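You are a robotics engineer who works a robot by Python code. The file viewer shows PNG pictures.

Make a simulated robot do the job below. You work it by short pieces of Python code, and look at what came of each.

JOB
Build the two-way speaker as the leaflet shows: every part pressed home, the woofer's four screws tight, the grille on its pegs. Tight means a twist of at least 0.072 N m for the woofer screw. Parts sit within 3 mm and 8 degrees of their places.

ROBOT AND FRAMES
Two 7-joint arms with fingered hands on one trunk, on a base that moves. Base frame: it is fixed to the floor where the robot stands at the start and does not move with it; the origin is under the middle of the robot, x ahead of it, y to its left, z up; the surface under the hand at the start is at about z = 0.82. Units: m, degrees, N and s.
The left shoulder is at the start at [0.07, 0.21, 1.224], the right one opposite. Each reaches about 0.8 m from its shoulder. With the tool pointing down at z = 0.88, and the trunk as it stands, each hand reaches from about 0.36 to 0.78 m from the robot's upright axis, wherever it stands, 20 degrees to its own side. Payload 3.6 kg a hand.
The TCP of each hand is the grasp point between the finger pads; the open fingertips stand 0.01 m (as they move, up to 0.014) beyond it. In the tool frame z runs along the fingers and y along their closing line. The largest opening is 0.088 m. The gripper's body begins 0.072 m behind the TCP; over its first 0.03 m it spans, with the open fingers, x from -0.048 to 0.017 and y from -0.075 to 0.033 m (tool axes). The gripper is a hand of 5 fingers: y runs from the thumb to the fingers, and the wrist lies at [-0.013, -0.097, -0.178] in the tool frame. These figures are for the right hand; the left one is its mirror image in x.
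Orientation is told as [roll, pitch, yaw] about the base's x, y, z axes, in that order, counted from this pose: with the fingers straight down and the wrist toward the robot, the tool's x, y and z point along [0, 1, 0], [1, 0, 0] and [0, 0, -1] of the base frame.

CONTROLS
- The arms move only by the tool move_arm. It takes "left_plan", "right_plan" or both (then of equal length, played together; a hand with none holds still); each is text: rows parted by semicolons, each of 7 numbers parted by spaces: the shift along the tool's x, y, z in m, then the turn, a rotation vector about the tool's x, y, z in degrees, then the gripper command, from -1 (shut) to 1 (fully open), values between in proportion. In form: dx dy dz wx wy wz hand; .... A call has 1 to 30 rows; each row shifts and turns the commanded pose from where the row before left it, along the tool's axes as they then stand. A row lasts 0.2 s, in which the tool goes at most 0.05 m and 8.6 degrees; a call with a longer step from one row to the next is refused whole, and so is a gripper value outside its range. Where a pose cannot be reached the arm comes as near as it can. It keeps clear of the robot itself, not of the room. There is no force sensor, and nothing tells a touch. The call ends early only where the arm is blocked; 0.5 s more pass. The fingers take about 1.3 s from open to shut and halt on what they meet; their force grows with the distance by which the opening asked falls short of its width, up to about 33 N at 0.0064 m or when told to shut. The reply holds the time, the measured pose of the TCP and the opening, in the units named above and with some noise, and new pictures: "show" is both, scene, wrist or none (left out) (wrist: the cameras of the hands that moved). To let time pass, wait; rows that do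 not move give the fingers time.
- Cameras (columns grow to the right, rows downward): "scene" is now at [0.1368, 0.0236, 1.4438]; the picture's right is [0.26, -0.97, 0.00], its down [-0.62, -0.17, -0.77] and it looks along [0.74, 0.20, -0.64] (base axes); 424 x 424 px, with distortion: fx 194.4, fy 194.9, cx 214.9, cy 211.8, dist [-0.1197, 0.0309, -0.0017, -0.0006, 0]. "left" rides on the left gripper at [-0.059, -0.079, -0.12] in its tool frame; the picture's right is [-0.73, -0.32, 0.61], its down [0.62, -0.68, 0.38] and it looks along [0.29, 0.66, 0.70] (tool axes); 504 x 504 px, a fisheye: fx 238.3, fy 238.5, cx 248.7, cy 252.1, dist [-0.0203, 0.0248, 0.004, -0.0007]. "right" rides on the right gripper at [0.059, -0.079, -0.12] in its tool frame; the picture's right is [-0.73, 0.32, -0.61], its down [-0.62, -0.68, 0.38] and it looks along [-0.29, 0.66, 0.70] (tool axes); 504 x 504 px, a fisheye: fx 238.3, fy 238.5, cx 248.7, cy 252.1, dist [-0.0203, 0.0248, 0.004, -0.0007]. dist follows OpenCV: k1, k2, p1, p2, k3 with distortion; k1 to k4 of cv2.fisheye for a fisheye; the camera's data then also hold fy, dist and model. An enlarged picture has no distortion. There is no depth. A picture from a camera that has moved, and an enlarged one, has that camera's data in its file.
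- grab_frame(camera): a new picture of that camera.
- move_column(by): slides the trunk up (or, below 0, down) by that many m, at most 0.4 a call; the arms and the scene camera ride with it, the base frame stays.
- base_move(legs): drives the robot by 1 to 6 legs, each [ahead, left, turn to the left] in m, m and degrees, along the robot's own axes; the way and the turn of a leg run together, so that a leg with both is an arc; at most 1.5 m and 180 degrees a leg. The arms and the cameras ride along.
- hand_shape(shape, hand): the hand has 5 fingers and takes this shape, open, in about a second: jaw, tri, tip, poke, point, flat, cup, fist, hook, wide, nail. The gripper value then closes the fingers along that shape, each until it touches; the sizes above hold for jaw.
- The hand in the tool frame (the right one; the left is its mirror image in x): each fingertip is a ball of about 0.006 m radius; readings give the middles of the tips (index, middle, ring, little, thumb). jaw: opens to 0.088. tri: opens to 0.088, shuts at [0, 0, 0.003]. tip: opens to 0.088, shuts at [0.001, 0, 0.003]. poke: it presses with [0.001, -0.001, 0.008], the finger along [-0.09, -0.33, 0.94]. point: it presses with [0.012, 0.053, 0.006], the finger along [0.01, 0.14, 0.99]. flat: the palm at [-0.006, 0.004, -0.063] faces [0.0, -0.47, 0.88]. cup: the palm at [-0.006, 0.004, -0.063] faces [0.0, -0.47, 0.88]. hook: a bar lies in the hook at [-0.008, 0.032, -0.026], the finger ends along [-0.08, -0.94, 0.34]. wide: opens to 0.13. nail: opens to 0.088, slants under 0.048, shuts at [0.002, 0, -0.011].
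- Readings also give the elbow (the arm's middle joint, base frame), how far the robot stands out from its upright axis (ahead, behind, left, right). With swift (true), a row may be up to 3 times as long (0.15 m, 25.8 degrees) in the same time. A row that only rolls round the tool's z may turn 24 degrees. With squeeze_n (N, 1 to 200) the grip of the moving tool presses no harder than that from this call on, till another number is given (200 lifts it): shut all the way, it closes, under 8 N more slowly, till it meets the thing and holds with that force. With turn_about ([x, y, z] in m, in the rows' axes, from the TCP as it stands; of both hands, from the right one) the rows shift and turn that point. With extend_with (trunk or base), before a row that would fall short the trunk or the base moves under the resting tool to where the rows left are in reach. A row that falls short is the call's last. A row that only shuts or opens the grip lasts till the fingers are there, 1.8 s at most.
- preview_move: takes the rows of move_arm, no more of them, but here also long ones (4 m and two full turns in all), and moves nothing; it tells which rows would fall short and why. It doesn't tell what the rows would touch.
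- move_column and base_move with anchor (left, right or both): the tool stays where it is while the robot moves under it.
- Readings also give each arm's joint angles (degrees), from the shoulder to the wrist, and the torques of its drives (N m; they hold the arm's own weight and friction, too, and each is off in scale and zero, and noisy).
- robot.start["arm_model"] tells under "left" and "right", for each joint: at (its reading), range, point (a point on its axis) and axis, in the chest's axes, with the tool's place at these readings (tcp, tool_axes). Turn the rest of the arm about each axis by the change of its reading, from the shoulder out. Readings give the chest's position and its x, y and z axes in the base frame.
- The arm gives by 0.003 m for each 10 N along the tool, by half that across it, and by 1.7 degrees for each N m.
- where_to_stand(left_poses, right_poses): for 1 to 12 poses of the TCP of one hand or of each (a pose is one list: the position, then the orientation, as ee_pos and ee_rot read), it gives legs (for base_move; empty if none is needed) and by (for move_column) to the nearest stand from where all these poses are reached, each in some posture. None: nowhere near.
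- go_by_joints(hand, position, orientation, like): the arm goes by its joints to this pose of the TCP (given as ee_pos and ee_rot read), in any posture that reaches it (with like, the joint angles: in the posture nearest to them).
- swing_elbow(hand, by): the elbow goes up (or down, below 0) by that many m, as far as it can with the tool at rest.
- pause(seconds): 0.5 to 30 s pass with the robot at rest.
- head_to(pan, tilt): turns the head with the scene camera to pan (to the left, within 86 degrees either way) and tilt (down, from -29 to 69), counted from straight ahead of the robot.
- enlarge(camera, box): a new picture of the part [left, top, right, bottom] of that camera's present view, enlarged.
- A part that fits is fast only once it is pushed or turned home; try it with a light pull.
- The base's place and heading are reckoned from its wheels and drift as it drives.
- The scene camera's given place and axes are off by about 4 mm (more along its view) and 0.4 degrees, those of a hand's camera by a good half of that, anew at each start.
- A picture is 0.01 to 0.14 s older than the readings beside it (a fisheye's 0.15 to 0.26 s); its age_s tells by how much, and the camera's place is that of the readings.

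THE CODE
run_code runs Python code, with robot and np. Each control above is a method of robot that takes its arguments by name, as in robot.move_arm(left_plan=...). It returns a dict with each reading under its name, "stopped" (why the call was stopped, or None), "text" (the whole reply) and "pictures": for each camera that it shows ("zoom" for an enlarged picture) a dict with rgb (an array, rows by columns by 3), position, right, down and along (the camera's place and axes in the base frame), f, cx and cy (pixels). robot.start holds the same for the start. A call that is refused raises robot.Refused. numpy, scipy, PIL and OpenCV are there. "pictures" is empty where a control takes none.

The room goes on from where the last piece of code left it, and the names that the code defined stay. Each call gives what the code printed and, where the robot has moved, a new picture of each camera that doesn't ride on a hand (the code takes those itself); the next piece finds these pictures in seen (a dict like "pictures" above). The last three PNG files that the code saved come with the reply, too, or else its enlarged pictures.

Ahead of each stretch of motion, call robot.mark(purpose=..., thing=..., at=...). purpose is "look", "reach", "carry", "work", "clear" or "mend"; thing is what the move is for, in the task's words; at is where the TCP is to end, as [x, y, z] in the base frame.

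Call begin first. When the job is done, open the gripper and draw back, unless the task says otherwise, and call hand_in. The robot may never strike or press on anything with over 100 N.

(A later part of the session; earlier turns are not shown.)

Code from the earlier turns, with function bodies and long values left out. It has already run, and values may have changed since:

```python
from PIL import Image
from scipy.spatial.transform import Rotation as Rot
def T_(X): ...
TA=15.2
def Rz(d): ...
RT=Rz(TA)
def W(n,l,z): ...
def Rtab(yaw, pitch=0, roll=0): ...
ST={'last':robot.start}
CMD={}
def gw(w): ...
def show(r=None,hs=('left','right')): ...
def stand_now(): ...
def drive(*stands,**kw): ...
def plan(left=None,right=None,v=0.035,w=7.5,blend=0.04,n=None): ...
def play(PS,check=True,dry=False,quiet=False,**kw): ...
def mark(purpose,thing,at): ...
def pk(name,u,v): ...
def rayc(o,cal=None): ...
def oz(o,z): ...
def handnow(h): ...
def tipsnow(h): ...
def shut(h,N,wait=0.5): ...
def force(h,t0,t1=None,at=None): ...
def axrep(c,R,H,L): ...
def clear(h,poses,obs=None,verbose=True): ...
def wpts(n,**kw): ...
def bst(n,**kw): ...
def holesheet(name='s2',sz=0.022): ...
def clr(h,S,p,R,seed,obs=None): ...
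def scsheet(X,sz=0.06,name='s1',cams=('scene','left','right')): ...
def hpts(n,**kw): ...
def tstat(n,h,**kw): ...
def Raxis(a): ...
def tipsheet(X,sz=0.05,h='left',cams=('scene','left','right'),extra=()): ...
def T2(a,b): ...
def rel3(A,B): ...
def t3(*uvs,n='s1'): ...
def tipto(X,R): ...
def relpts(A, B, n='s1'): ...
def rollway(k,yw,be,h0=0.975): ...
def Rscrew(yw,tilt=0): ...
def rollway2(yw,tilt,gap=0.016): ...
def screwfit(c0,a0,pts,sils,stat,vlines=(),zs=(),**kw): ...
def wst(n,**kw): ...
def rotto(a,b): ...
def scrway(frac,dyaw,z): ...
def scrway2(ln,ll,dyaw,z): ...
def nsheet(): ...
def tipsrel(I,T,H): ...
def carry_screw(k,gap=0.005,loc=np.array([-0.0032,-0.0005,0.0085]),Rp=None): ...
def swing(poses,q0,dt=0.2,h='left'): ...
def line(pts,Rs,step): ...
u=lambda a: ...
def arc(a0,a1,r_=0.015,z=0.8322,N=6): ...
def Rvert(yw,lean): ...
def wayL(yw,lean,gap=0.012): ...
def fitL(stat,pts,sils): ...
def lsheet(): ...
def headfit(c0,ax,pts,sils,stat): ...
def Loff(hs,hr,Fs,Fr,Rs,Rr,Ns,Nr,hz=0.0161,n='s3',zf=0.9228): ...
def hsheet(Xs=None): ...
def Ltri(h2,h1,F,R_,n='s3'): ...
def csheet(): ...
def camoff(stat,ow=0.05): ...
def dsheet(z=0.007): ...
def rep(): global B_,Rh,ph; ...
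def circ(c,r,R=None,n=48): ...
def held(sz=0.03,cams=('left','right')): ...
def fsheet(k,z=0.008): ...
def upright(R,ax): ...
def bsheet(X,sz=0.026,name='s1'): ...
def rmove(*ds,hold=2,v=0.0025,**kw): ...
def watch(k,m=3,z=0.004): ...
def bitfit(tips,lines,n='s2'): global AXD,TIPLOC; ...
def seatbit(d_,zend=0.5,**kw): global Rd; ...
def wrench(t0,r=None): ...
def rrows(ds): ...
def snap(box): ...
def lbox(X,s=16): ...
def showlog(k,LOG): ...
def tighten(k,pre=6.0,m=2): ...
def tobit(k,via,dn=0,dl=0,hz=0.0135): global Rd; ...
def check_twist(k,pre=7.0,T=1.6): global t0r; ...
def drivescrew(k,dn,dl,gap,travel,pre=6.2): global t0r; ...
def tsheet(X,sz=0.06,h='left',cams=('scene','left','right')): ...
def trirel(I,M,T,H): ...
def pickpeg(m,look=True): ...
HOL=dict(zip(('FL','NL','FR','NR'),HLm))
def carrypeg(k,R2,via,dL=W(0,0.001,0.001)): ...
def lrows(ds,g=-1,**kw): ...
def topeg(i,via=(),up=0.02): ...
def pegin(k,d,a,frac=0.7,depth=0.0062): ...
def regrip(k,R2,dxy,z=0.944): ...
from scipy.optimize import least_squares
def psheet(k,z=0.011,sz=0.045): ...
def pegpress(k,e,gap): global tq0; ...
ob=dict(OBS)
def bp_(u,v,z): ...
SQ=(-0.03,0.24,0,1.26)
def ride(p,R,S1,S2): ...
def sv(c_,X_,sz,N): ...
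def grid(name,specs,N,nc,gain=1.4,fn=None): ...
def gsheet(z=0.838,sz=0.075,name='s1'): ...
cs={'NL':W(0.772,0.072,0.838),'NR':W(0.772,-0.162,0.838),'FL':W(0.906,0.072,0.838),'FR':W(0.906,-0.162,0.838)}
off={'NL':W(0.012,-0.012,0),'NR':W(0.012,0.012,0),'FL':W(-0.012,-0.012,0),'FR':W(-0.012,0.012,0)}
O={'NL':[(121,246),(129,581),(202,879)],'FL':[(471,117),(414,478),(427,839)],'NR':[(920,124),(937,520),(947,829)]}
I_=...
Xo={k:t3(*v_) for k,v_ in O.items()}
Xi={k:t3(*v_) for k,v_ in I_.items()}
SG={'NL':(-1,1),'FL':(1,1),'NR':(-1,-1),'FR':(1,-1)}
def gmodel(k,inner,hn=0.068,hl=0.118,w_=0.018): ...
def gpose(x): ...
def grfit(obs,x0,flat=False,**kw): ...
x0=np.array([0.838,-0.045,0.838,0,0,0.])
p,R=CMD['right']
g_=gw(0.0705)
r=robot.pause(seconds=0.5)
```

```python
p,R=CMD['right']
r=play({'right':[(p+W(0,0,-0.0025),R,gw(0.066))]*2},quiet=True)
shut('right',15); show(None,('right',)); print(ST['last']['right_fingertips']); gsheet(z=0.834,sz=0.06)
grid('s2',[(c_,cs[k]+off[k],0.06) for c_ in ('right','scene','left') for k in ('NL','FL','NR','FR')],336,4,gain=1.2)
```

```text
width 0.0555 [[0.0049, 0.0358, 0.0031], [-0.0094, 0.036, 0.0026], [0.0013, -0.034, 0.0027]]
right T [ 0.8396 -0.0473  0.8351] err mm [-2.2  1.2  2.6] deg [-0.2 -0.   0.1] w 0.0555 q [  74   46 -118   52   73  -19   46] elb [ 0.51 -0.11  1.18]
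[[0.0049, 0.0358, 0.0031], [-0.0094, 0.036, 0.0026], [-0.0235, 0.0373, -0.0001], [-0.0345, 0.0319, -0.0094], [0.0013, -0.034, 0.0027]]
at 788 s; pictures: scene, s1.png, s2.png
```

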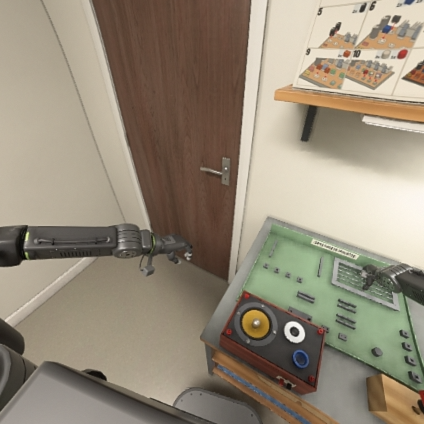

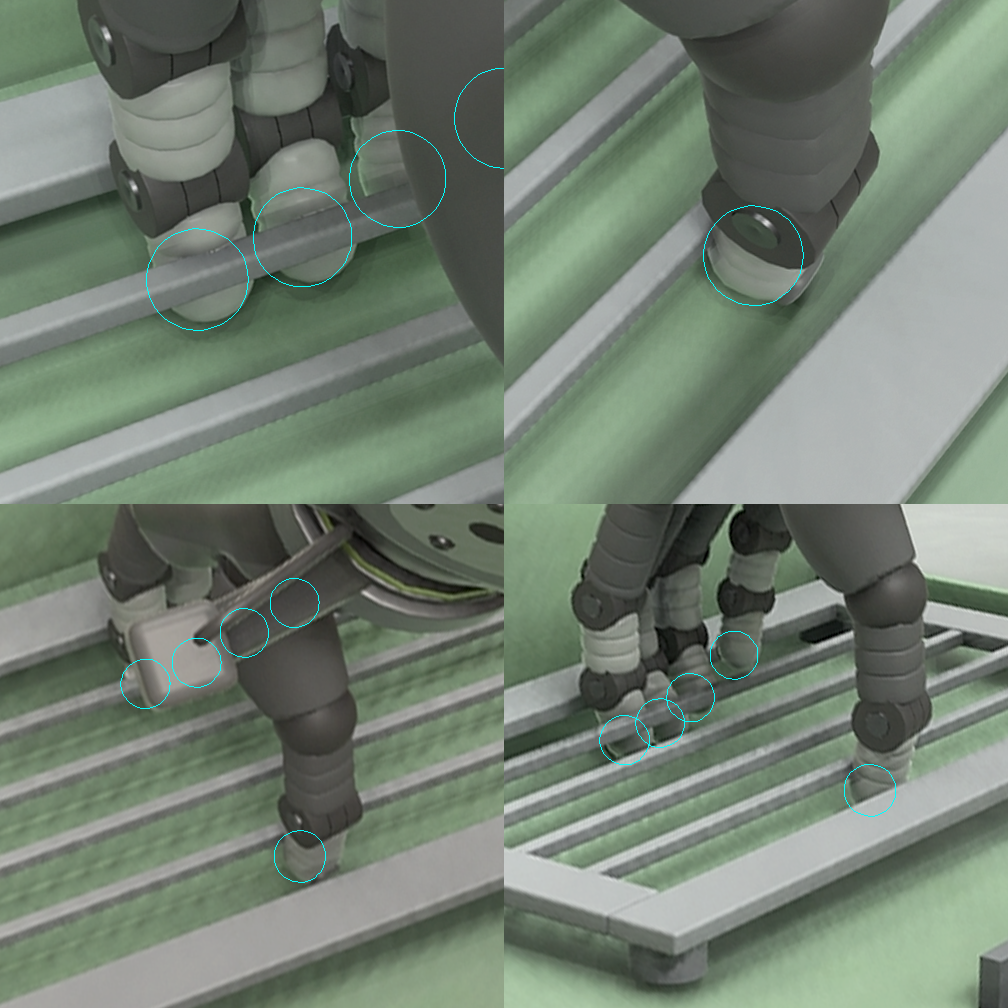

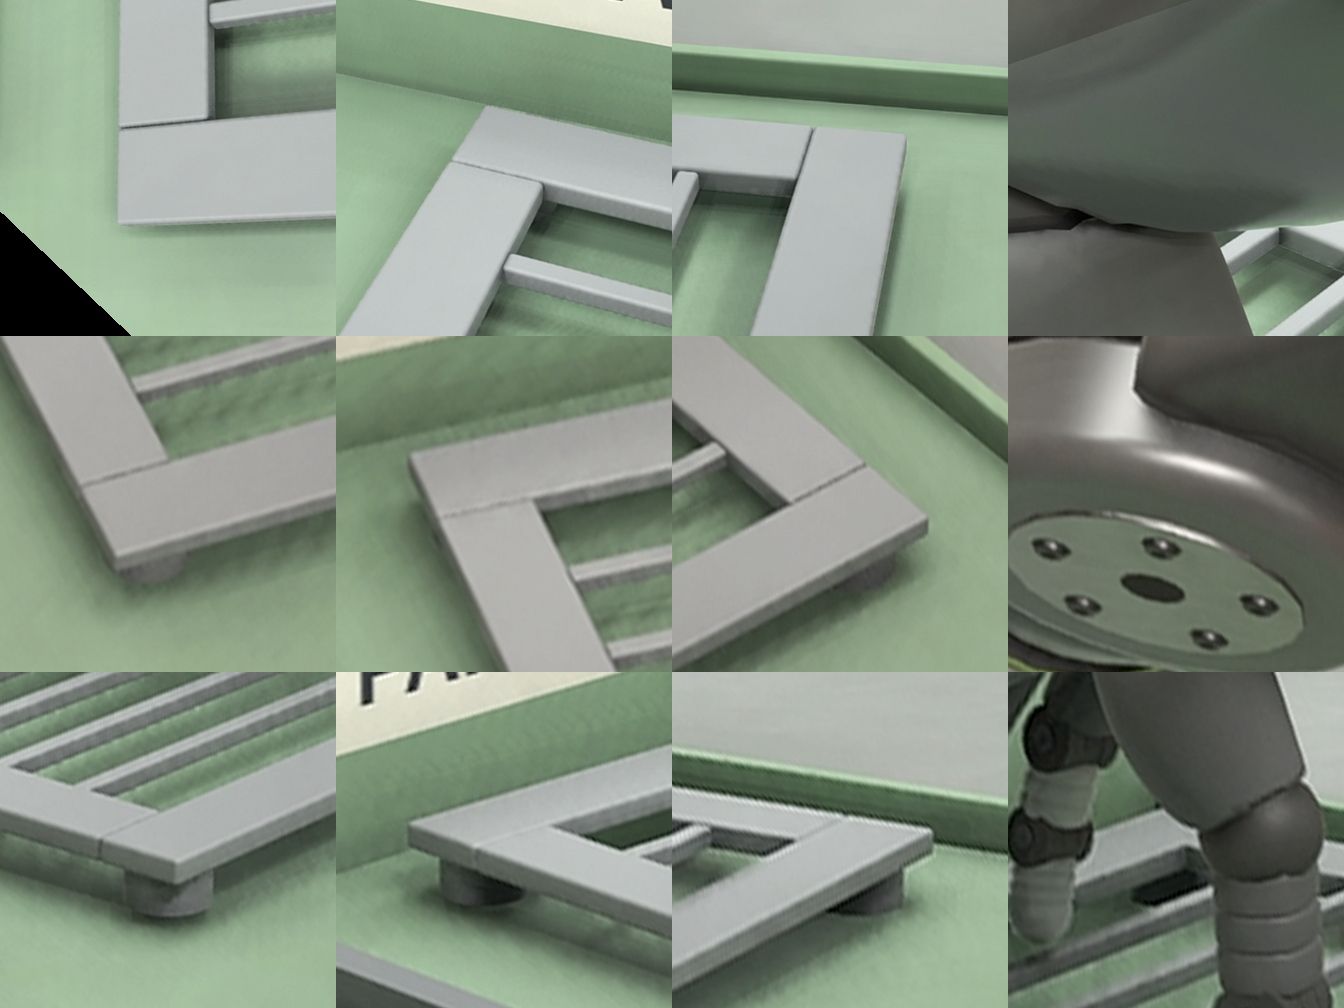

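```python
mark('carry','grille',W(0.475,0.2185,0.942))
r=rrows([(-0.5,0,4),(-2,0,13),(-6,1,25),(-10,2,35),(-12,3,40),(-12,3,40)]); r=robot.pause(seconds=0.5); ST['last']=r; show(None,('right',)); print(r['right_fingertips'])
def gcorn(c,R,name='s1',cams=('right','scene','left'),sz=0.06):
    grid(name,[(c_,c+R@(gmodel(k,0)*[0.056/0.068,0.106/0.118,1]),sz) for c_ in cams for k in ('NL','FL','NR','FR')],336,4,gain=1.2)
ph,Rh=handnow('right'); gcorn(ph+W(0,-0.002,0.002),Rz(TA))
```

```text
right T [ 0.8266 -0.043   0.8742] err mm [-3.2  2.5  1.7] deg [-0.2  0.1  0.1] w 0.0553 q [  80   53 -117   66   63  -26   54] elb [ 0.5  -0.13  1.21]
[[0.0043, 0.0355, 0.003], [-0.0095, 0.0358, 0.0037], [-0.0231, 0.036, 0.0003], [-0.0345, 0.0319, -0.0094], [0.0001, -0.0349, 0.0022]]
at 789 s; pictures: scene, s1.png
```

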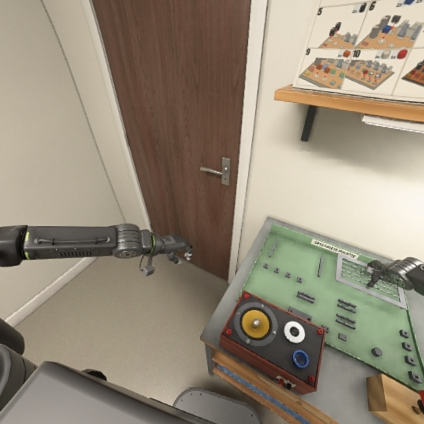

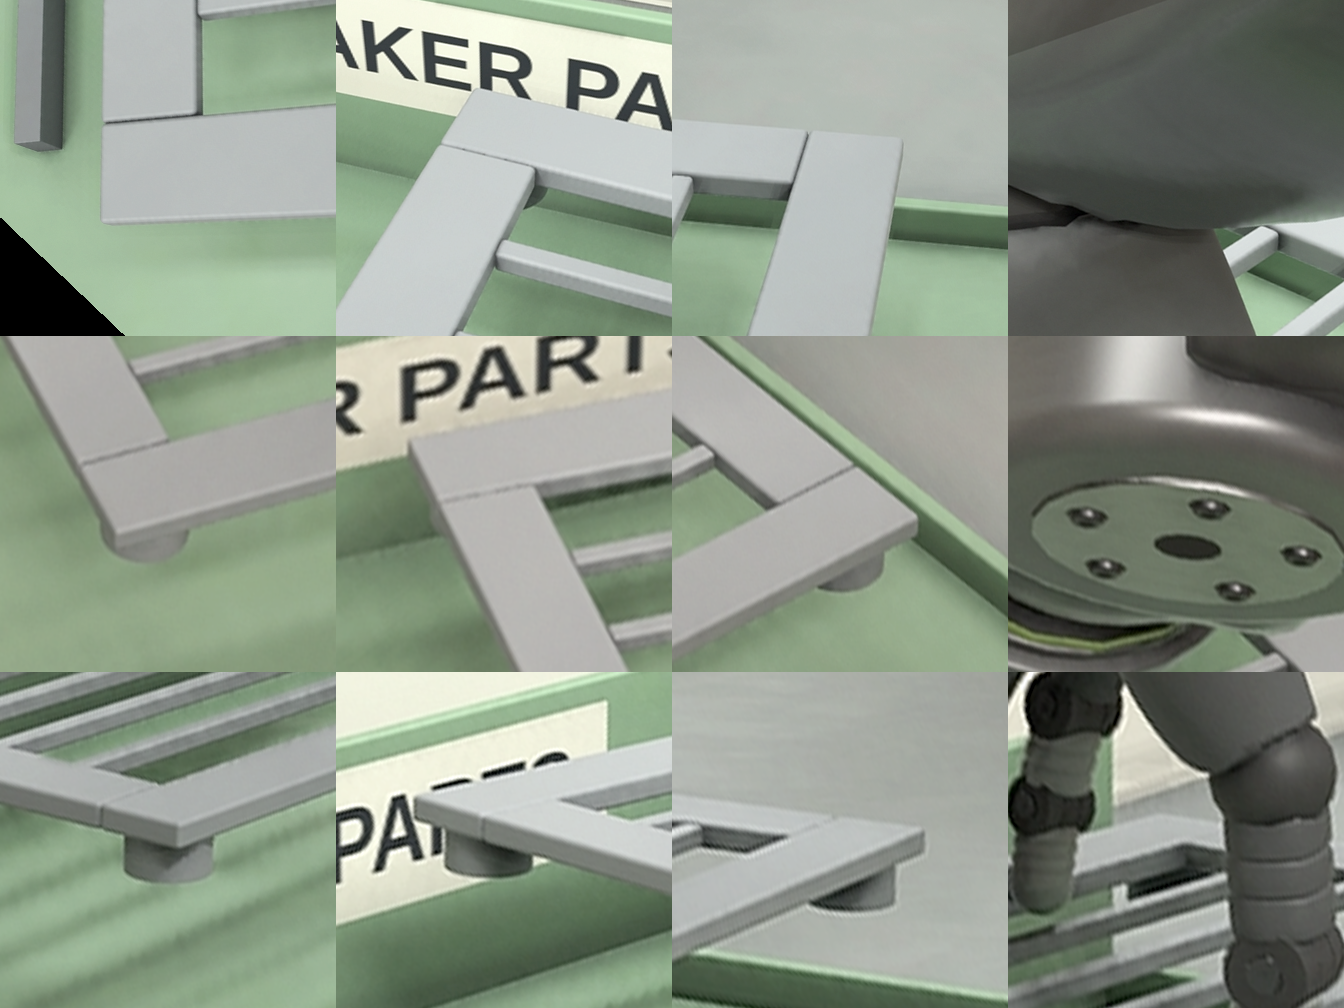

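```python
O={'NL':[(103,222),(117,531),(182,826)],'FL':[(477,88),(408,444),(418,795)],'NR':[(902,139),(917,519),(924,829)]}
I_={'NL':[(196,114),(167,440),(160,781)],'FL':[(535,167),(539,484),(558,799)],'NR':[(792,183),(780,504),(792,839)],'FR':[(1277,229),(1283,653),(1189,844)]}
def allobs(cis,ks_=None,n='s1'):
    return [(pk(n,*O[k][ci]),gmodel(k,0)) for k in O for ci in cis if O[k][ci]]+[(pk(n,*I_[k][ci]),gmodel(k,1)) for k in I_ for ci in cis if I_[k][ci]]
x0=np.array([0.826,-0.045,0.878,0,0,0.])
xa=grfit(allobs([0,1,2]),x0); x1=grfit(allobs([0]),x0); grfit(allobs([2]),x0); grfit(allobs([0,1]),x0)
ph,Rh=handnow('right'); print(T_(ph),np.degrees(Rot.from_matrix(Rh@Rtab(0).T).as_rotvec())@RT)
c_,R_=gpose(xa); GIN=(Rh.T@(c_-ph),Rh.T@R_); print(GIN[0]*1000)
c_,R_=gpose(x1); print(Rh.T@(c_-ph)*1000)
```

```text
pose [ 0.8257 -0.0474  0.8757  2.6614  2.4266 -1.4156] max res 15.68
pose [ 0.8251 -0.0494  0.8766  4.5732  3.2665 -0.4091] max res 9.04
pose [ 0.8314 -0.0518  0.8758  1.7514  0.0175 -0.3096] max res 0.41
pose [ 0.8246 -0.048   0.8748  3.5042  4.3985 -1.7006] max res 13.99
[ 0.8272 -0.0425  0.8724] [-0.1661  0.2463  0.4394]
[-4.9539 -1.5405 -3.2849]
[-6.9109 -2.1272 -4.1518]
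at 789 s; pictures: none, as the robot has not moved
```

```python
I_['FR']=[None,None,(1189,844)]
xa=grfit(allobs([0,1,2]),x0); x1=grfit(allobs([0]),x0); grfit(allobs([1]),x0); grfit(allobs([0,1]),x0)
for x_ in (xa,x1):
    c_,R_=gpose(x_); print(Rh.T@(c_-ph)*1000)
```

```text
pose [ 0.828  -0.0465  0.8771  1.9763  0.1849  0.0055] max res 1.17
pose [ 0.8289 -0.0454  0.8761  1.1355 -0.6943 -0.1899] max res 0.4
pose [ 0.8289 -0.0471  0.8756  1.6584  0.7069 -0.4034] max res 0.66
pose [ 0.8285 -0.0465  0.8761  2.1379  0.5677  0.0436] max res 0.98
[-4.0815  0.7893 -4.654 ]
[-2.9401  1.711  -3.6852]
at 789 s; pictures: none, as the robot has not moved
```

```python
c_,R_=gpose(xa); GIN=(Rh.T@(c_-ph),Rh.T@R_)
Hc=np.mean([HOL[k] for k in HOL],0); print(T_(Hc))
Rw=Rz(TA-0.4)@GIN[1].T; Pw=np.r_[Hc[:2],0.978]-Rw@GIN[0]
Sx=stand_now(); P1,R1=ride(Pw,Rw,(SQ[0],SQ[1],SQ[2],Sx[3]),Sx); print(T_(P1))
p,R=CMD['right']
PS=plan(right=[(p+(P1-p)*0.3+[0,0,0.045],rotto(R,R1,0.3) if 0 else R,None),(P1,R1,None)],v=0.028,w=5,blend=0.05); PS['right']+=[PS['right'][-1]]
print(len(PS['right']),clear('right',PS['right'],ob)); play(PS,dry=True)
for q_ in PS['right'][::2]: print(T_(q_[0]))
```

```text
[0.475  0.2183 0.9186]
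[0.6161 0.3315 0.9732]
19 ({'red': (np.float64(0.051), 'fore'), 'yellow': (np.float64(0.094), 'fore'), 'leaflet': (np.float64(0.118), 'fore'), 'block': (np.float64(0.191), 'fore'), 'cab': (np.float64(0.113), 'palm')}, array([  94.,   19., -116.,  106.,   47.,  -71.,  102.]), array([0.55, 0.04, 1.27]))
19 rows every row is in reach
right fingertips at the last pose, as now bent (base frame): [[0.533, 0.503, 0.97], [0.54, 0.491, 0.971], [0.547, 0.48, 0.974], [0.55, 0.468, 0.985], [0.474, 0.465, 0.972]]
[ 0.8259 -0.0385  0.8771]
[0.8022 0.0032 0.9049]
[0.7783 0.0454 0.9319]
[0.7523 0.0912 0.9488]
[0.7251 0.1391 0.9546]
[0.6978 0.1872 0.9593]
[0.6706 0.2353 0.9639]
[0.6433 0.2834 0.9686]
[0.6195 0.3255 0.9726]
[0.6161 0.3315 0.9732]
at 789 s; pictures: scene
```

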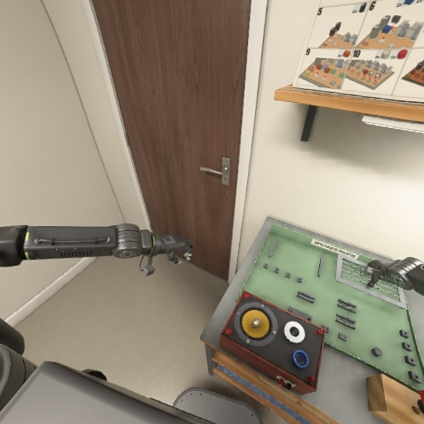

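```python
r=play(PS); print(r['right_fingertips'])
r=drive(SQ[:3])
ph,Rh=handnow('right'); c_=ph+Rh@GIN[0]; R_=Rh@GIN[1]; print(T_(c_),np.degrees(Rot.from_matrix(R_@Rz(TA).T).as_rotvec())@RT)
Image.fromarray(robot.grab_frame(camera='left')['pictures']['left']['rgb']).resize((1008,1008)).save('s2.png')
Image.fromarray(robot.grab_frame(camera='right')['pictures']['right']['rgb']).resize((1008,1008)).save('s3.png')
def gpeg(name='s1',sz=0.07,dz=0.035,cams=('right','scene','left')):
    grid(name,[(c__,HOL[k]+[0,0,dz],sz) for c__ in cams for k in ('NL','FL','NR','FR')],336,4,gain=1.2)
gpeg(sz=0.09)
```

```text
right T [0.6123 0.3334 0.9746] err mm [-3.7  1.9  1.4] deg [-0.1  0.2 -0.1] w 0.0557 q [  97   18 -118  109   48  -70  105] elb [0.55 0.04 1.29]
[[0.0048, 0.0344, 0.0035], [-0.0085, 0.0344, 0.0031], [-0.0231, 0.036, 0.0003], [-0.0345, 0.0319, -0.0094], [0.0003, -0.0336, 0.0024]]
stand [-0.0221  0.2404  0.2     1.2625]
left T [0.4458 0.4555 0.9728] err mm [0. 0. 0.] deg [0. 0. 0.] w 0.0156 q [  86   73 -112  121   52  -21   28] elb [0.16 0.74 1.24]
right T [0.4771 0.2265 0.9737] err mm [0. 0. 0.] deg [0. 0. 0.] w 0.0557 q [  97   18 -118  109   48  -70  105] elb [ 0.35 -0.04  1.29]
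[0.4787 0.2241 0.9782] [ 0.0593  0.3649 -0.2288]
at 796 s; pictures: scene, s2.png, s3.png, s1.png
```

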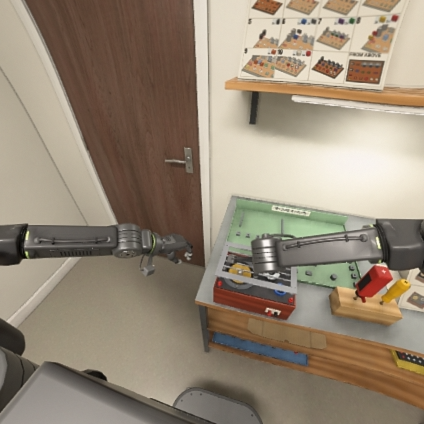

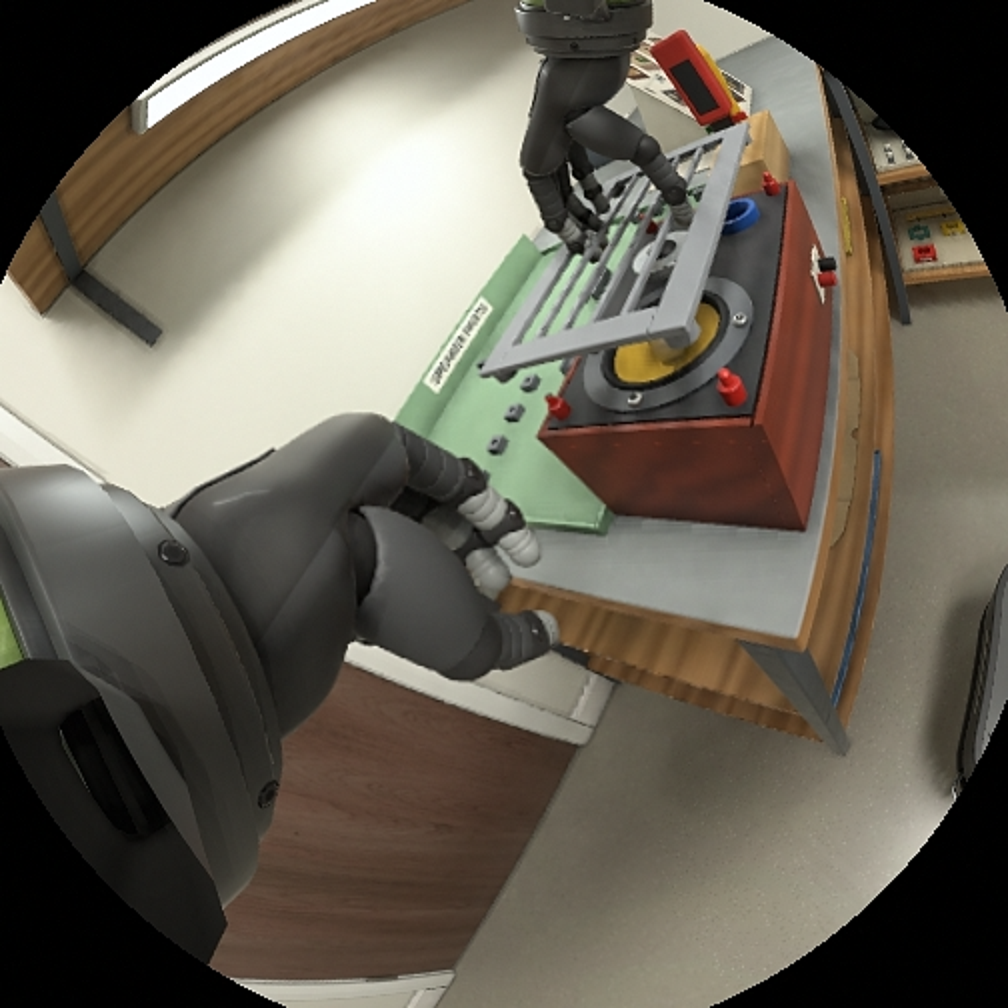

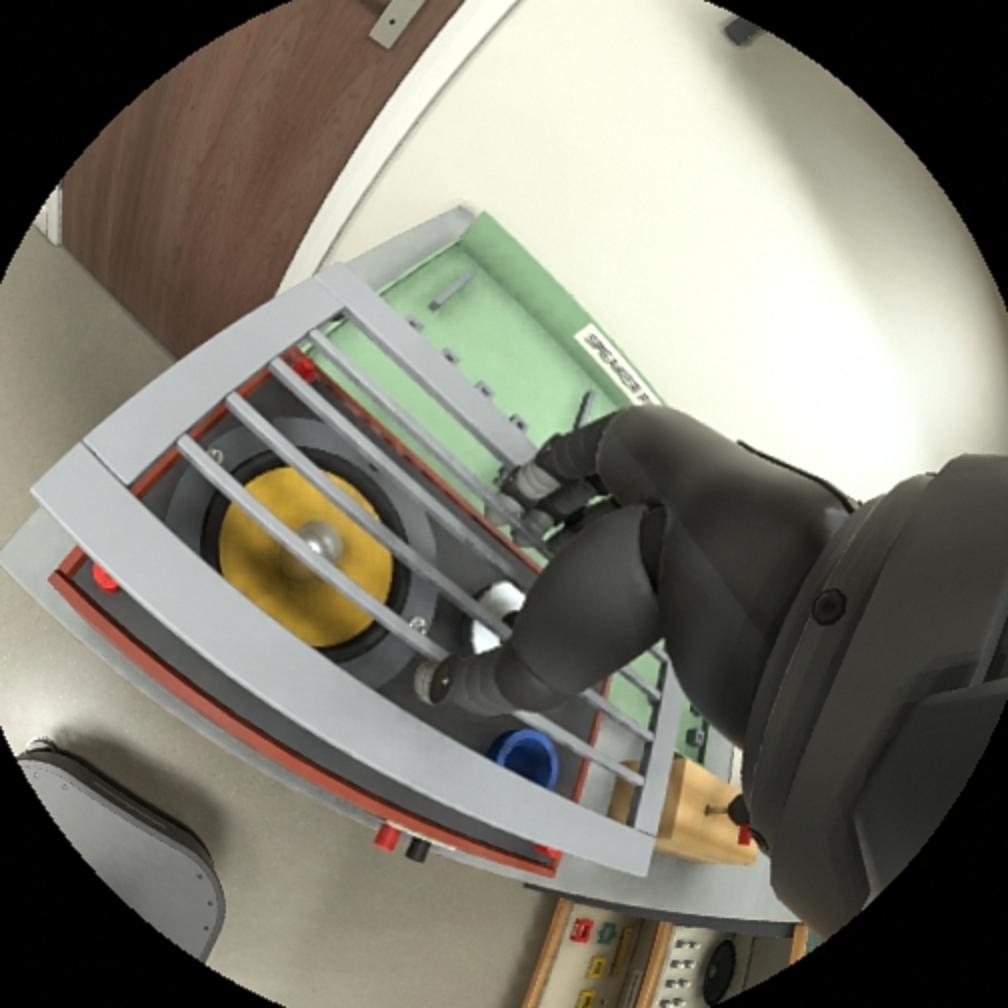

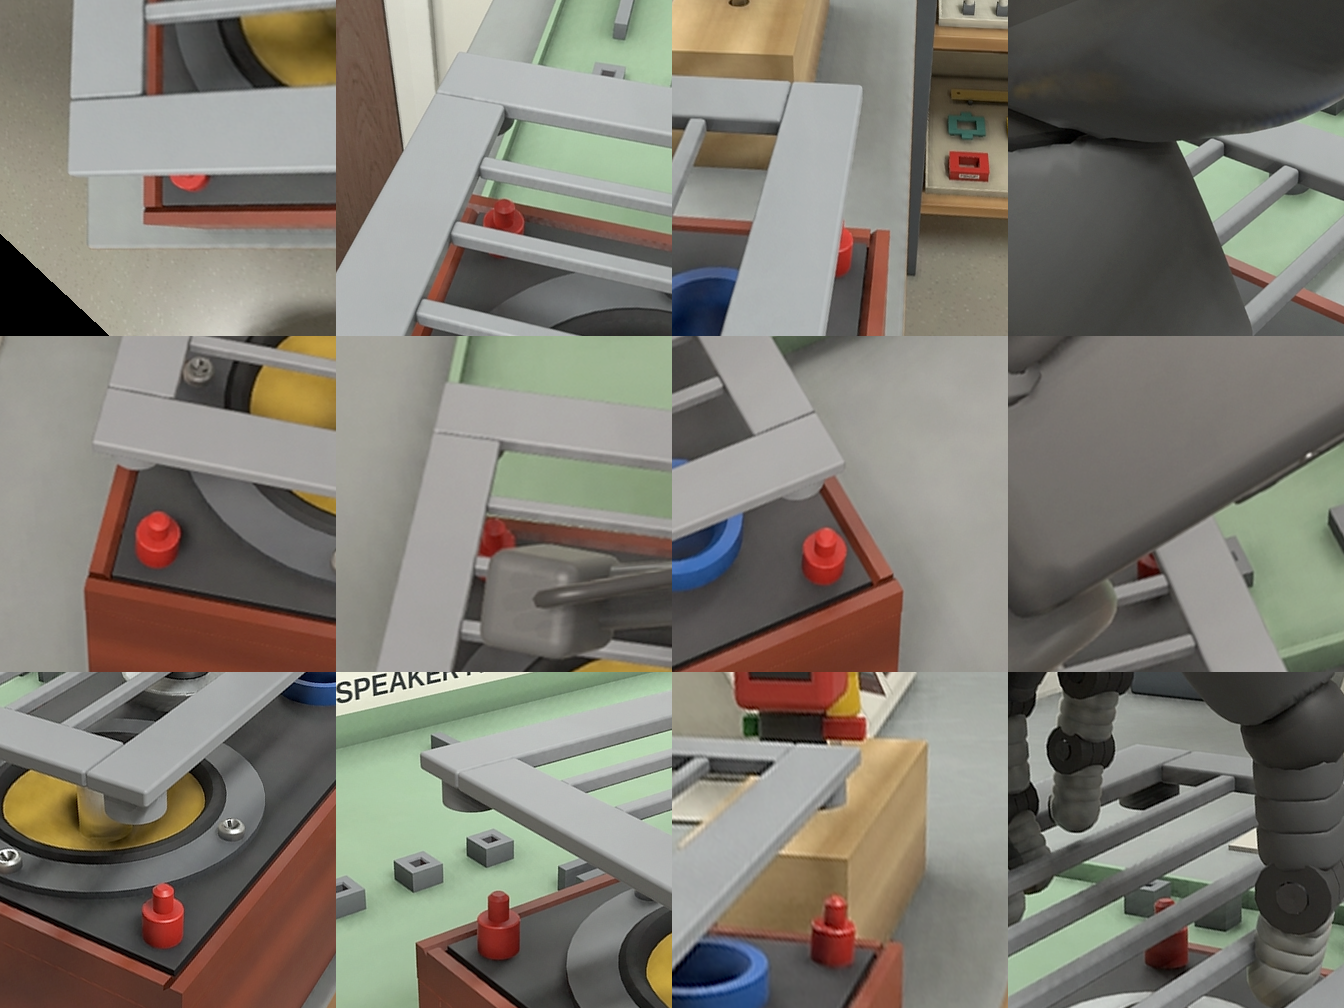

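```python
def corners(D,n='s1',hn=0.0675,hl=0.118):
    # D[k]=(outer,inner,peg top) picks per camera; gives socket-mouth centre rel. peg top
    out={}
    for k,(o_,i_,p_) in D.items():
        ds=[]
        for A_,inner in ((o_,0),(i_,1)):
            idx=[j for j in range(len(p_)) if A_[j] and p_[j]]
            if len(idx)<2: continue
            import io,contextlib
            with contextlib.redirect_stdout(io.StringIO()) as so: d_=relpts([A_[j] for j in idx],[p_[j] for j in idx],n=n)
            s=SG[k]; nom=Rz(-0.4)@np.array([s[0]*(hn-0.018*inner-0.058),s[1]*(hl-0.018*inner-0.108),0.013])
            ds.append(d_@RT-nom); print(k,'inner' if inner else 'outer',((d_@RT-nom)*1000).round(2),so.getvalue().split('res')[1].strip())
        out[k]=np.mean(ds,0)
    A_=[];y_=[]
    for k,d_ in out.items():
        a_,b_=SG[k][0]*0.058,SG[k][1]*0.108
        A_+=[[1,0,0,0,0,-b_],[0,1,0,0,0,a_],[0,0,1,b_,-a_,0]]; y_+=list(d_)
    x=np.linalg.lstsq(np.array(A_),np.array(y_),rcond=None)[0]; print('offset mm',(x[:3]*1000).round(2),'turn deg',np.degrees(x[3:]).round(2),'res',((np.array(A_)@x-y_)*1000).round(1)); return x
x=corners({'NL':([None,(94,441),(146,793)],[None,(174,397),(123,742)],[None,(159,518),(163,888)]),
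 'FL':([(467,53),(446,382),(420,752)],[(505,106),(500,441),(516,758)],[(505,205),(497,524),(498,894)]),
 'NR':([None,(845,463),(860,750)],[None,(754,437),(778,763)],[None,(826,534),(836,899)])})
```

```text
NL outer [ 4.46  6.12 28.87] 0.3 ref [0.4185 0.3272 0.9364]
NL inner [ 4.34  6.82 29.1 ] 0.1 ref [0.4185 0.3272 0.9364]
FL outer [ 4.34  5.08 27.86] 0.7 ref [0.5357 0.3262 0.9356]
FL inner [ 3.02  6.4  28.94] 0.2 ref [0.5357 0.3262 0.9356]
NR outer [ 3.63  7.55 28.53] -0.0 ref [0.4166 0.1104 0.9362]
NR inner [ 3.11  7.19 28.57] 0.1 ref [0.4166 0.1104 0.9362]
offset mm [ 3.65  6.44 28.48] turn deg [ 0.12  0.29 -0.27] res [-0.2  0.2  0.   0.5  0.4  0.  -0.2 -0.7  0. ]
at 796 s; pictures: none, as the robot has not moved
```

```python
def gmove(x,h_end,n=4,hold=1,zfirst=0.0):
    p,R=CMD['right']; c0=p+R@GIN[0]; out=[]
    for t in np.linspace(0,1,n+1)[1:]:
        fr=min(1,t*1.4); Q=Rot.from_rotvec(-W(*x[3:])*fr).as_matrix()
        c1=c0-W(x[0],x[1],0)*fr+np.array([0,0,(h_end-x[2])*(1-(1-t)**1.5)])
        out.append((c1+Q@(p-c0),Q@R,-1))
    out+=[out[-1]]*hold
    r=play({'right':out}); r=robot.pause(seconds=0.5); ST['last']=r; return r
r=gmove(x,0.0035); tqR=np.array(r['right_joint torques'])
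def gpeg2(sz=0.05,dz=0.018):
    grid('s1',[(c__,HOL[k]+[0,0,dz],sz) for c__,k in (('scene','NL'),('left','NL'),('scene','NR'),('left','NR'))],504,2,gain=1.3)
    grid('s2',[(c__,HOL[k]+[0,0,dz],sz) for c__,k in (('right','FL'),('left','FL'),('right','NR'),('right','NL'))],504,2,gain=1.3)
gpeg2()
```

```text
right T [0.4733 0.2184 0.949 ] err mm [-0.1 -1.6  0.3] deg [ 0.1  0.2 -0.3] w 0.0555 q [  94   19 -120  108   44  -70  106] elb [ 0.35 -0.05  1.27]
at 798 s; pictures: scene, s1.png, s2.png
```

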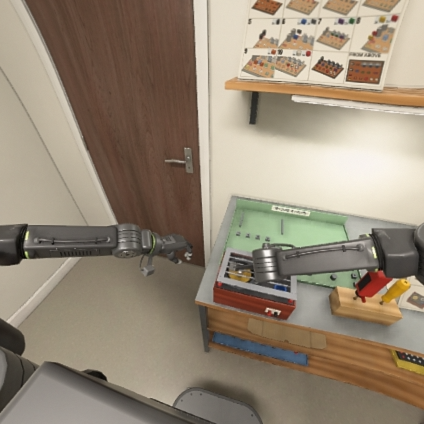

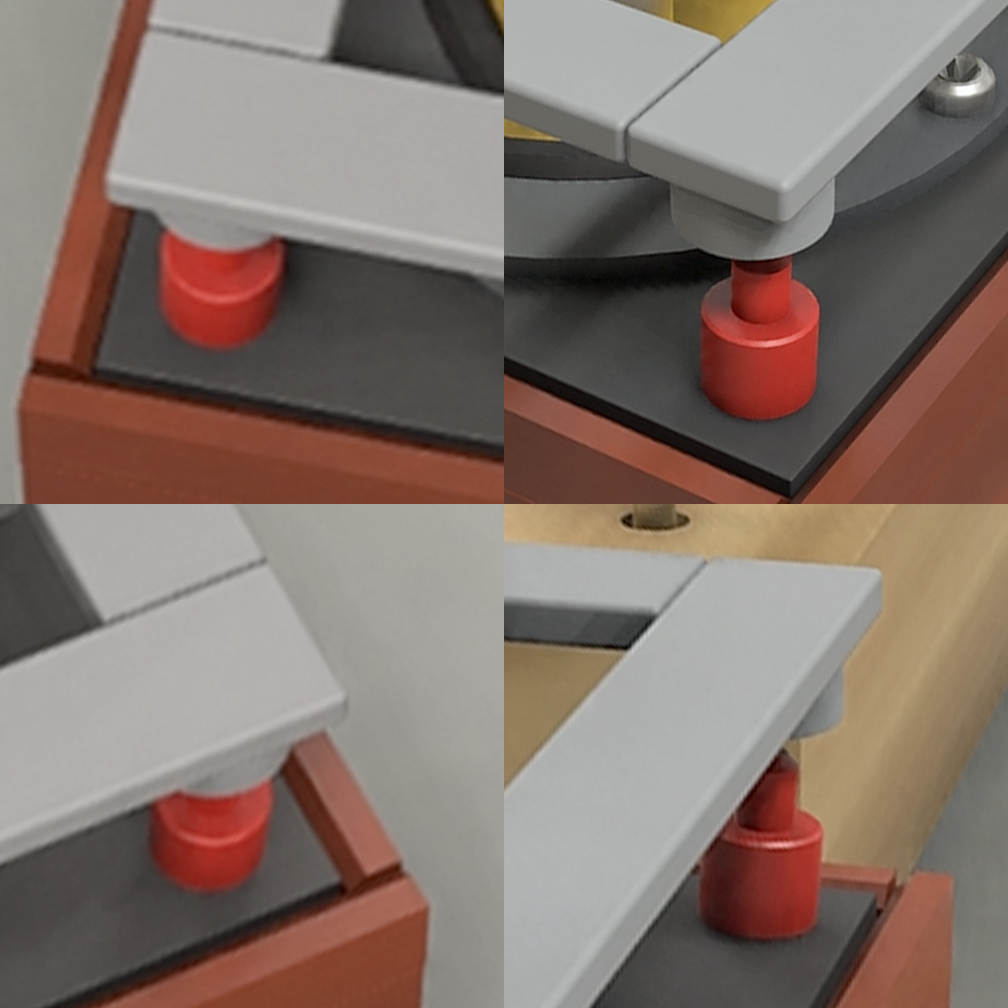

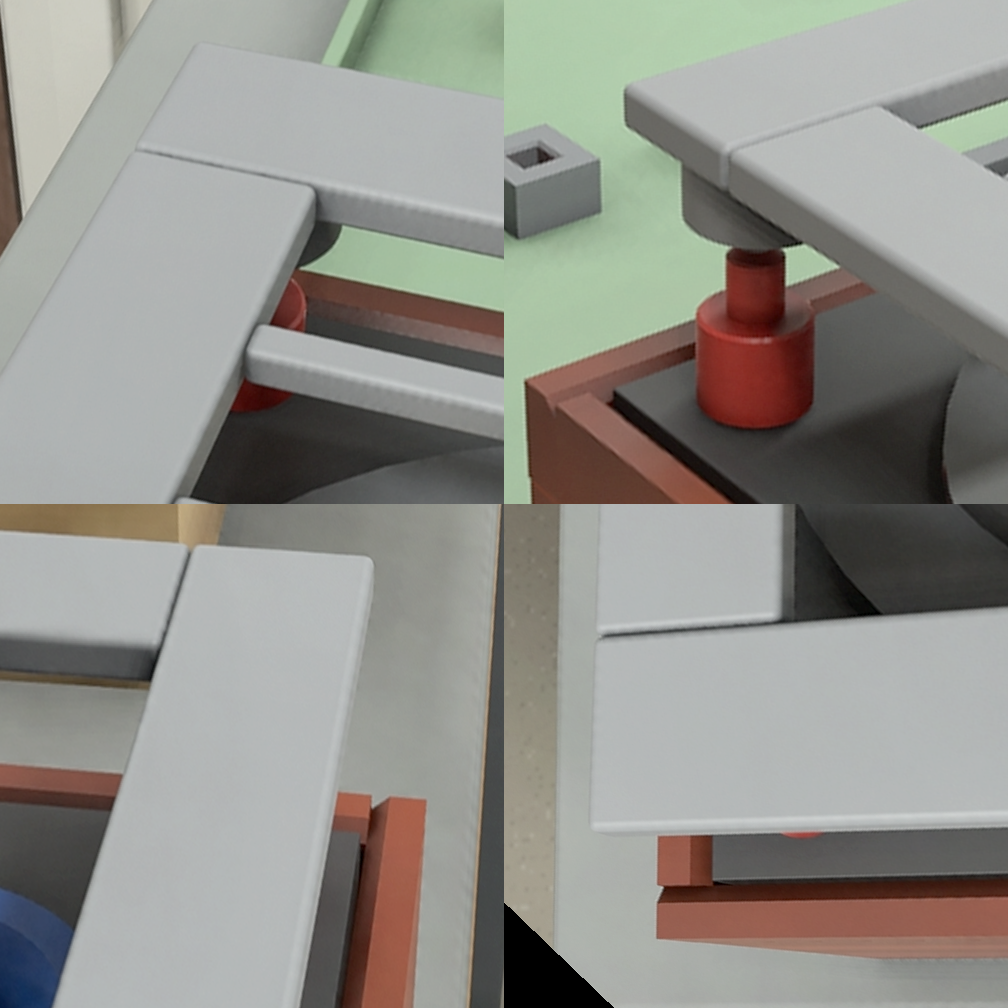

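```python
x1=corners({'NL':([(105,179),(783,189)],[(331,58),(722,43)],[(223,257),(760,310)]),
 'NR':([(346,700),(882,568)],[(103,619),(660,612)],[(212,803),(762,829)])})
x2=corners({'FL':([(198,42),(625,86)],[(315,186),(881,105)],[(246,303),(755,315)])},n='s2')
```

```text
NL outer [ 1.26 -0.14 12.23] 0.3 ref [0.4165 0.3273 0.9293]
NL inner [ 1.68 -0.52 11.16] 0.4 ref [0.4165 0.3273 0.9293]
NR outer [ 0.08  0.14 12.13] 0.3 ref [0.4147 0.1115 0.929 ]
NR inner [ 0.56 -0.98 11.7 ] 0.6 ref [0.4147 0.1115 0.929 ]
offset mm [ 0.89 -0.68 11.77] turn deg [-0.06  0.04 -0.3 ] res [-0. -0.  0. -0.  0.  0.]
FL outer [ 0.8  -1.84 10.61] -0.0 ref [0.5327 0.3266 0.9294]
FL inner [ 0.61 -1.11 11.05] 0.1 ref [0.5327 0.3266 0.9294]
offset mm [ 0.69 -1.46 10.67] turn deg [ 0.07 -0.04 -0.01] res [0. 0. 0.]
at 798 s; pictures: none, as the robot has not moved
```

```python
p,R=CMD['right']; c0=p+R@GIN[0]; Q=Rot.from_rotvec(np.radians(W(0,-0.25,0.35))).as_matrix()
out=[(c0+W(-0.0006,0.0007,dz/1000)+Q@(p-c0),Q@R,-1) for dz in (-1,-2.5,-4,-5.5,-7,-7)]
r=play({'right':out}); r=robot.pause(seconds=0.5); ST['last']=r; print(force('right',tqR),r['right_fingertips'])
def gpeg3(sz=0.05,dz=0.018,name='s1'):
    grid(name,[(c__,HOL[k]+[0,0,dz],sz) for c__,k in (('left','FL'),('left','NL'),('left','NR'),('left','FR'),('scene','NL'),('scene','NR'))],420,3,gain=1.3)
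gpeg3()
```

```text
right T [0.4737 0.2202 0.9441] err mm [ 0.9 -0.6  2.4] deg [ 0.2 -0.1 -0.1] w 0.0552 q [  93   19 -120  108   43  -69  107] elb [ 0.34 -0.04  1.27]
(array([-0.8,  0.4, -1.4]), array([ 0.08,  0.03, -0.13,  0.14, -0.04,  0.01, -0.02])) [[0.0048, 0.0344, 0.0035], [-0.0085, 0.0344, 0.0031], [-0.0232, 0.0364, -0.0004], [-0.0345, 0.0319, -0.0094], [0.0003, -0.0336, 0.0024]]
at 800 s; pictures: scene, s1.png
```

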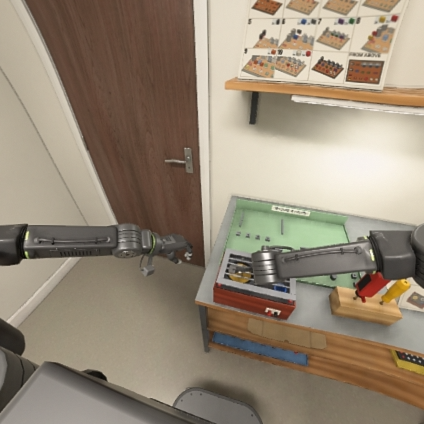

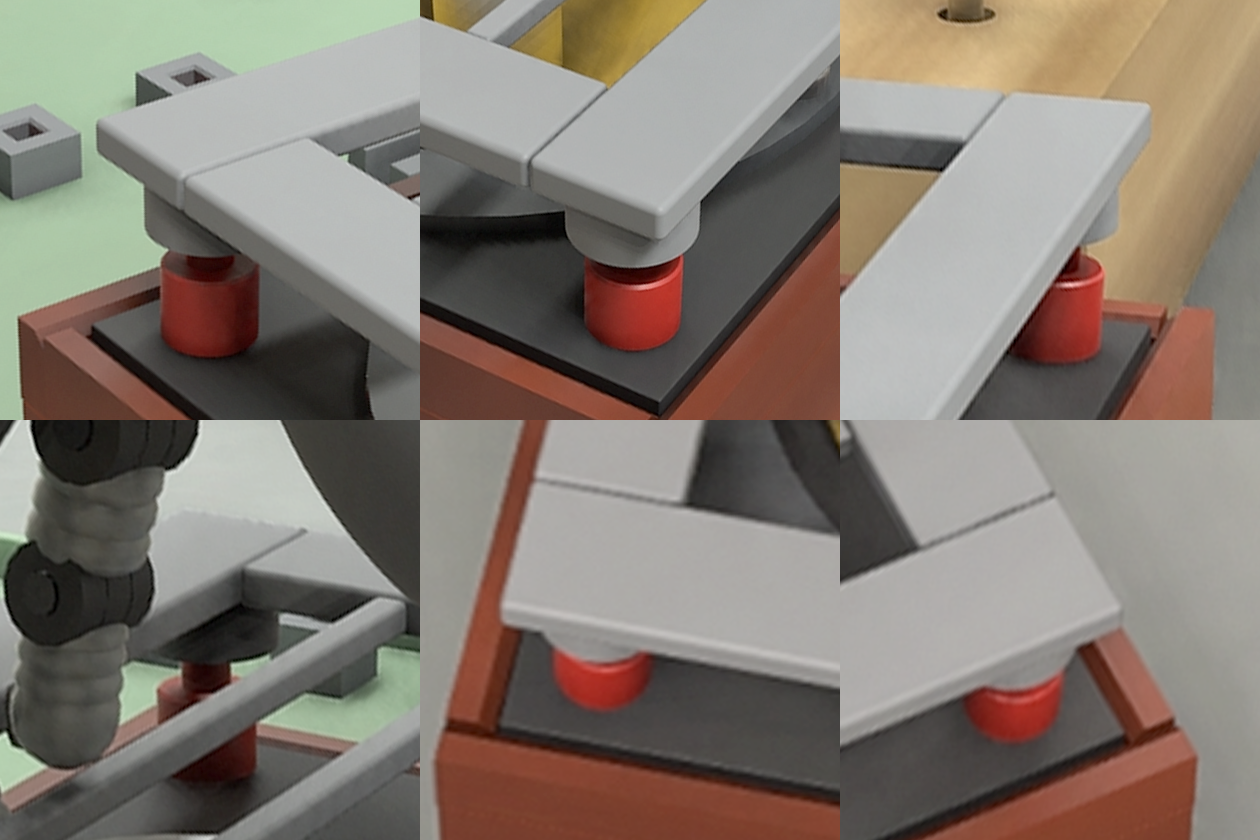

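```python
mark('work','grille',CMD['right'][0]-[0,0,0.005])
r=rrows([(0,0,-2),(0,0,-4),(0,0,-6),(0,0,-7.5),(0,0,-7.5)]); r=robot.pause(seconds=0.5); ST['last']=r; show(None,('right',)); print(force('right',tqR),r['right_fingertips']); gpeg3()
```

```text
right T [0.4743 0.2216 0.9373] err mm [1.5 0.8 3.1] deg [ 0.2 -0.2 -0.1] w 0.0539 q [  92   18 -120  107   42  -69  107] elb [ 0.35 -0.04  1.26]
(array([-0.8,  1.3, -3.5]), array([ 0.2 ,  0.2 , -0.21,  0.21, -0.07,  0.06, -0.1 ])) [[0.0048, 0.0344, 0.0035], [-0.0085, 0.0344, 0.0031], [-0.0232, 0.0364, -0.0004], [-0.0345, 0.0319, -0.0094], [0.0003, -0.0325, 0.0023]]
at 802 s; pictures: scene, s1.png
```

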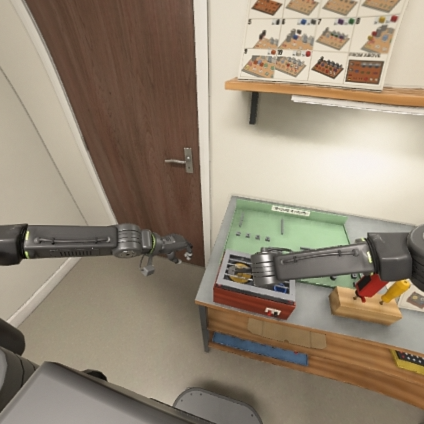

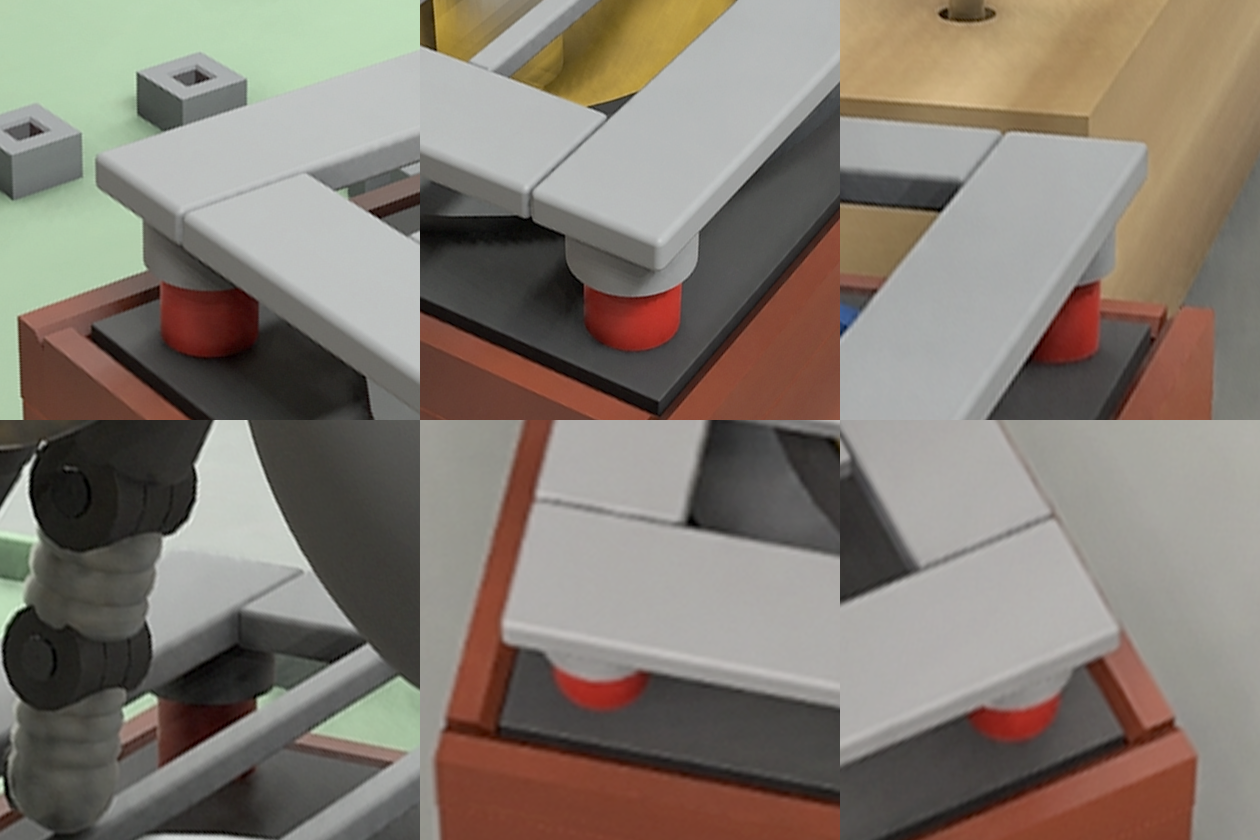

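```python
r=rrows([(-0.3,-0.2,-2),(-0.6,-0.4,-4),(-0.6,-0.4,-5),(-0.6,-0.4,-5)]); r=robot.pause(seconds=0.5); ST['last']=r; show(None,('right',)); print(force('right',tqR),r['right_fingertips']); gpeg3()
```

```text
right T [0.4718 0.2204 0.9335] err mm [-0.4  0.   4.3] deg [ 0.  -0.5 -0. ] w 0.0508 q [  92   18 -120  107   41  -69  107] elb [ 0.35 -0.04  1.26]
(array([-0.4,  0.7, -8.5]), array([ 0.46,  0.15, -0.21,  0.05,  0.01,  0.04,  0.02])) [[0.006, 0.0352, 0.002], [-0.009, 0.0332, 0.0033], [-0.0242, 0.036, 0.0001], [-0.0346, 0.0329, -0.01], [0.0003, -0.0321, 0.0018]]
at 803 s; pictures: scene, s1.png
```

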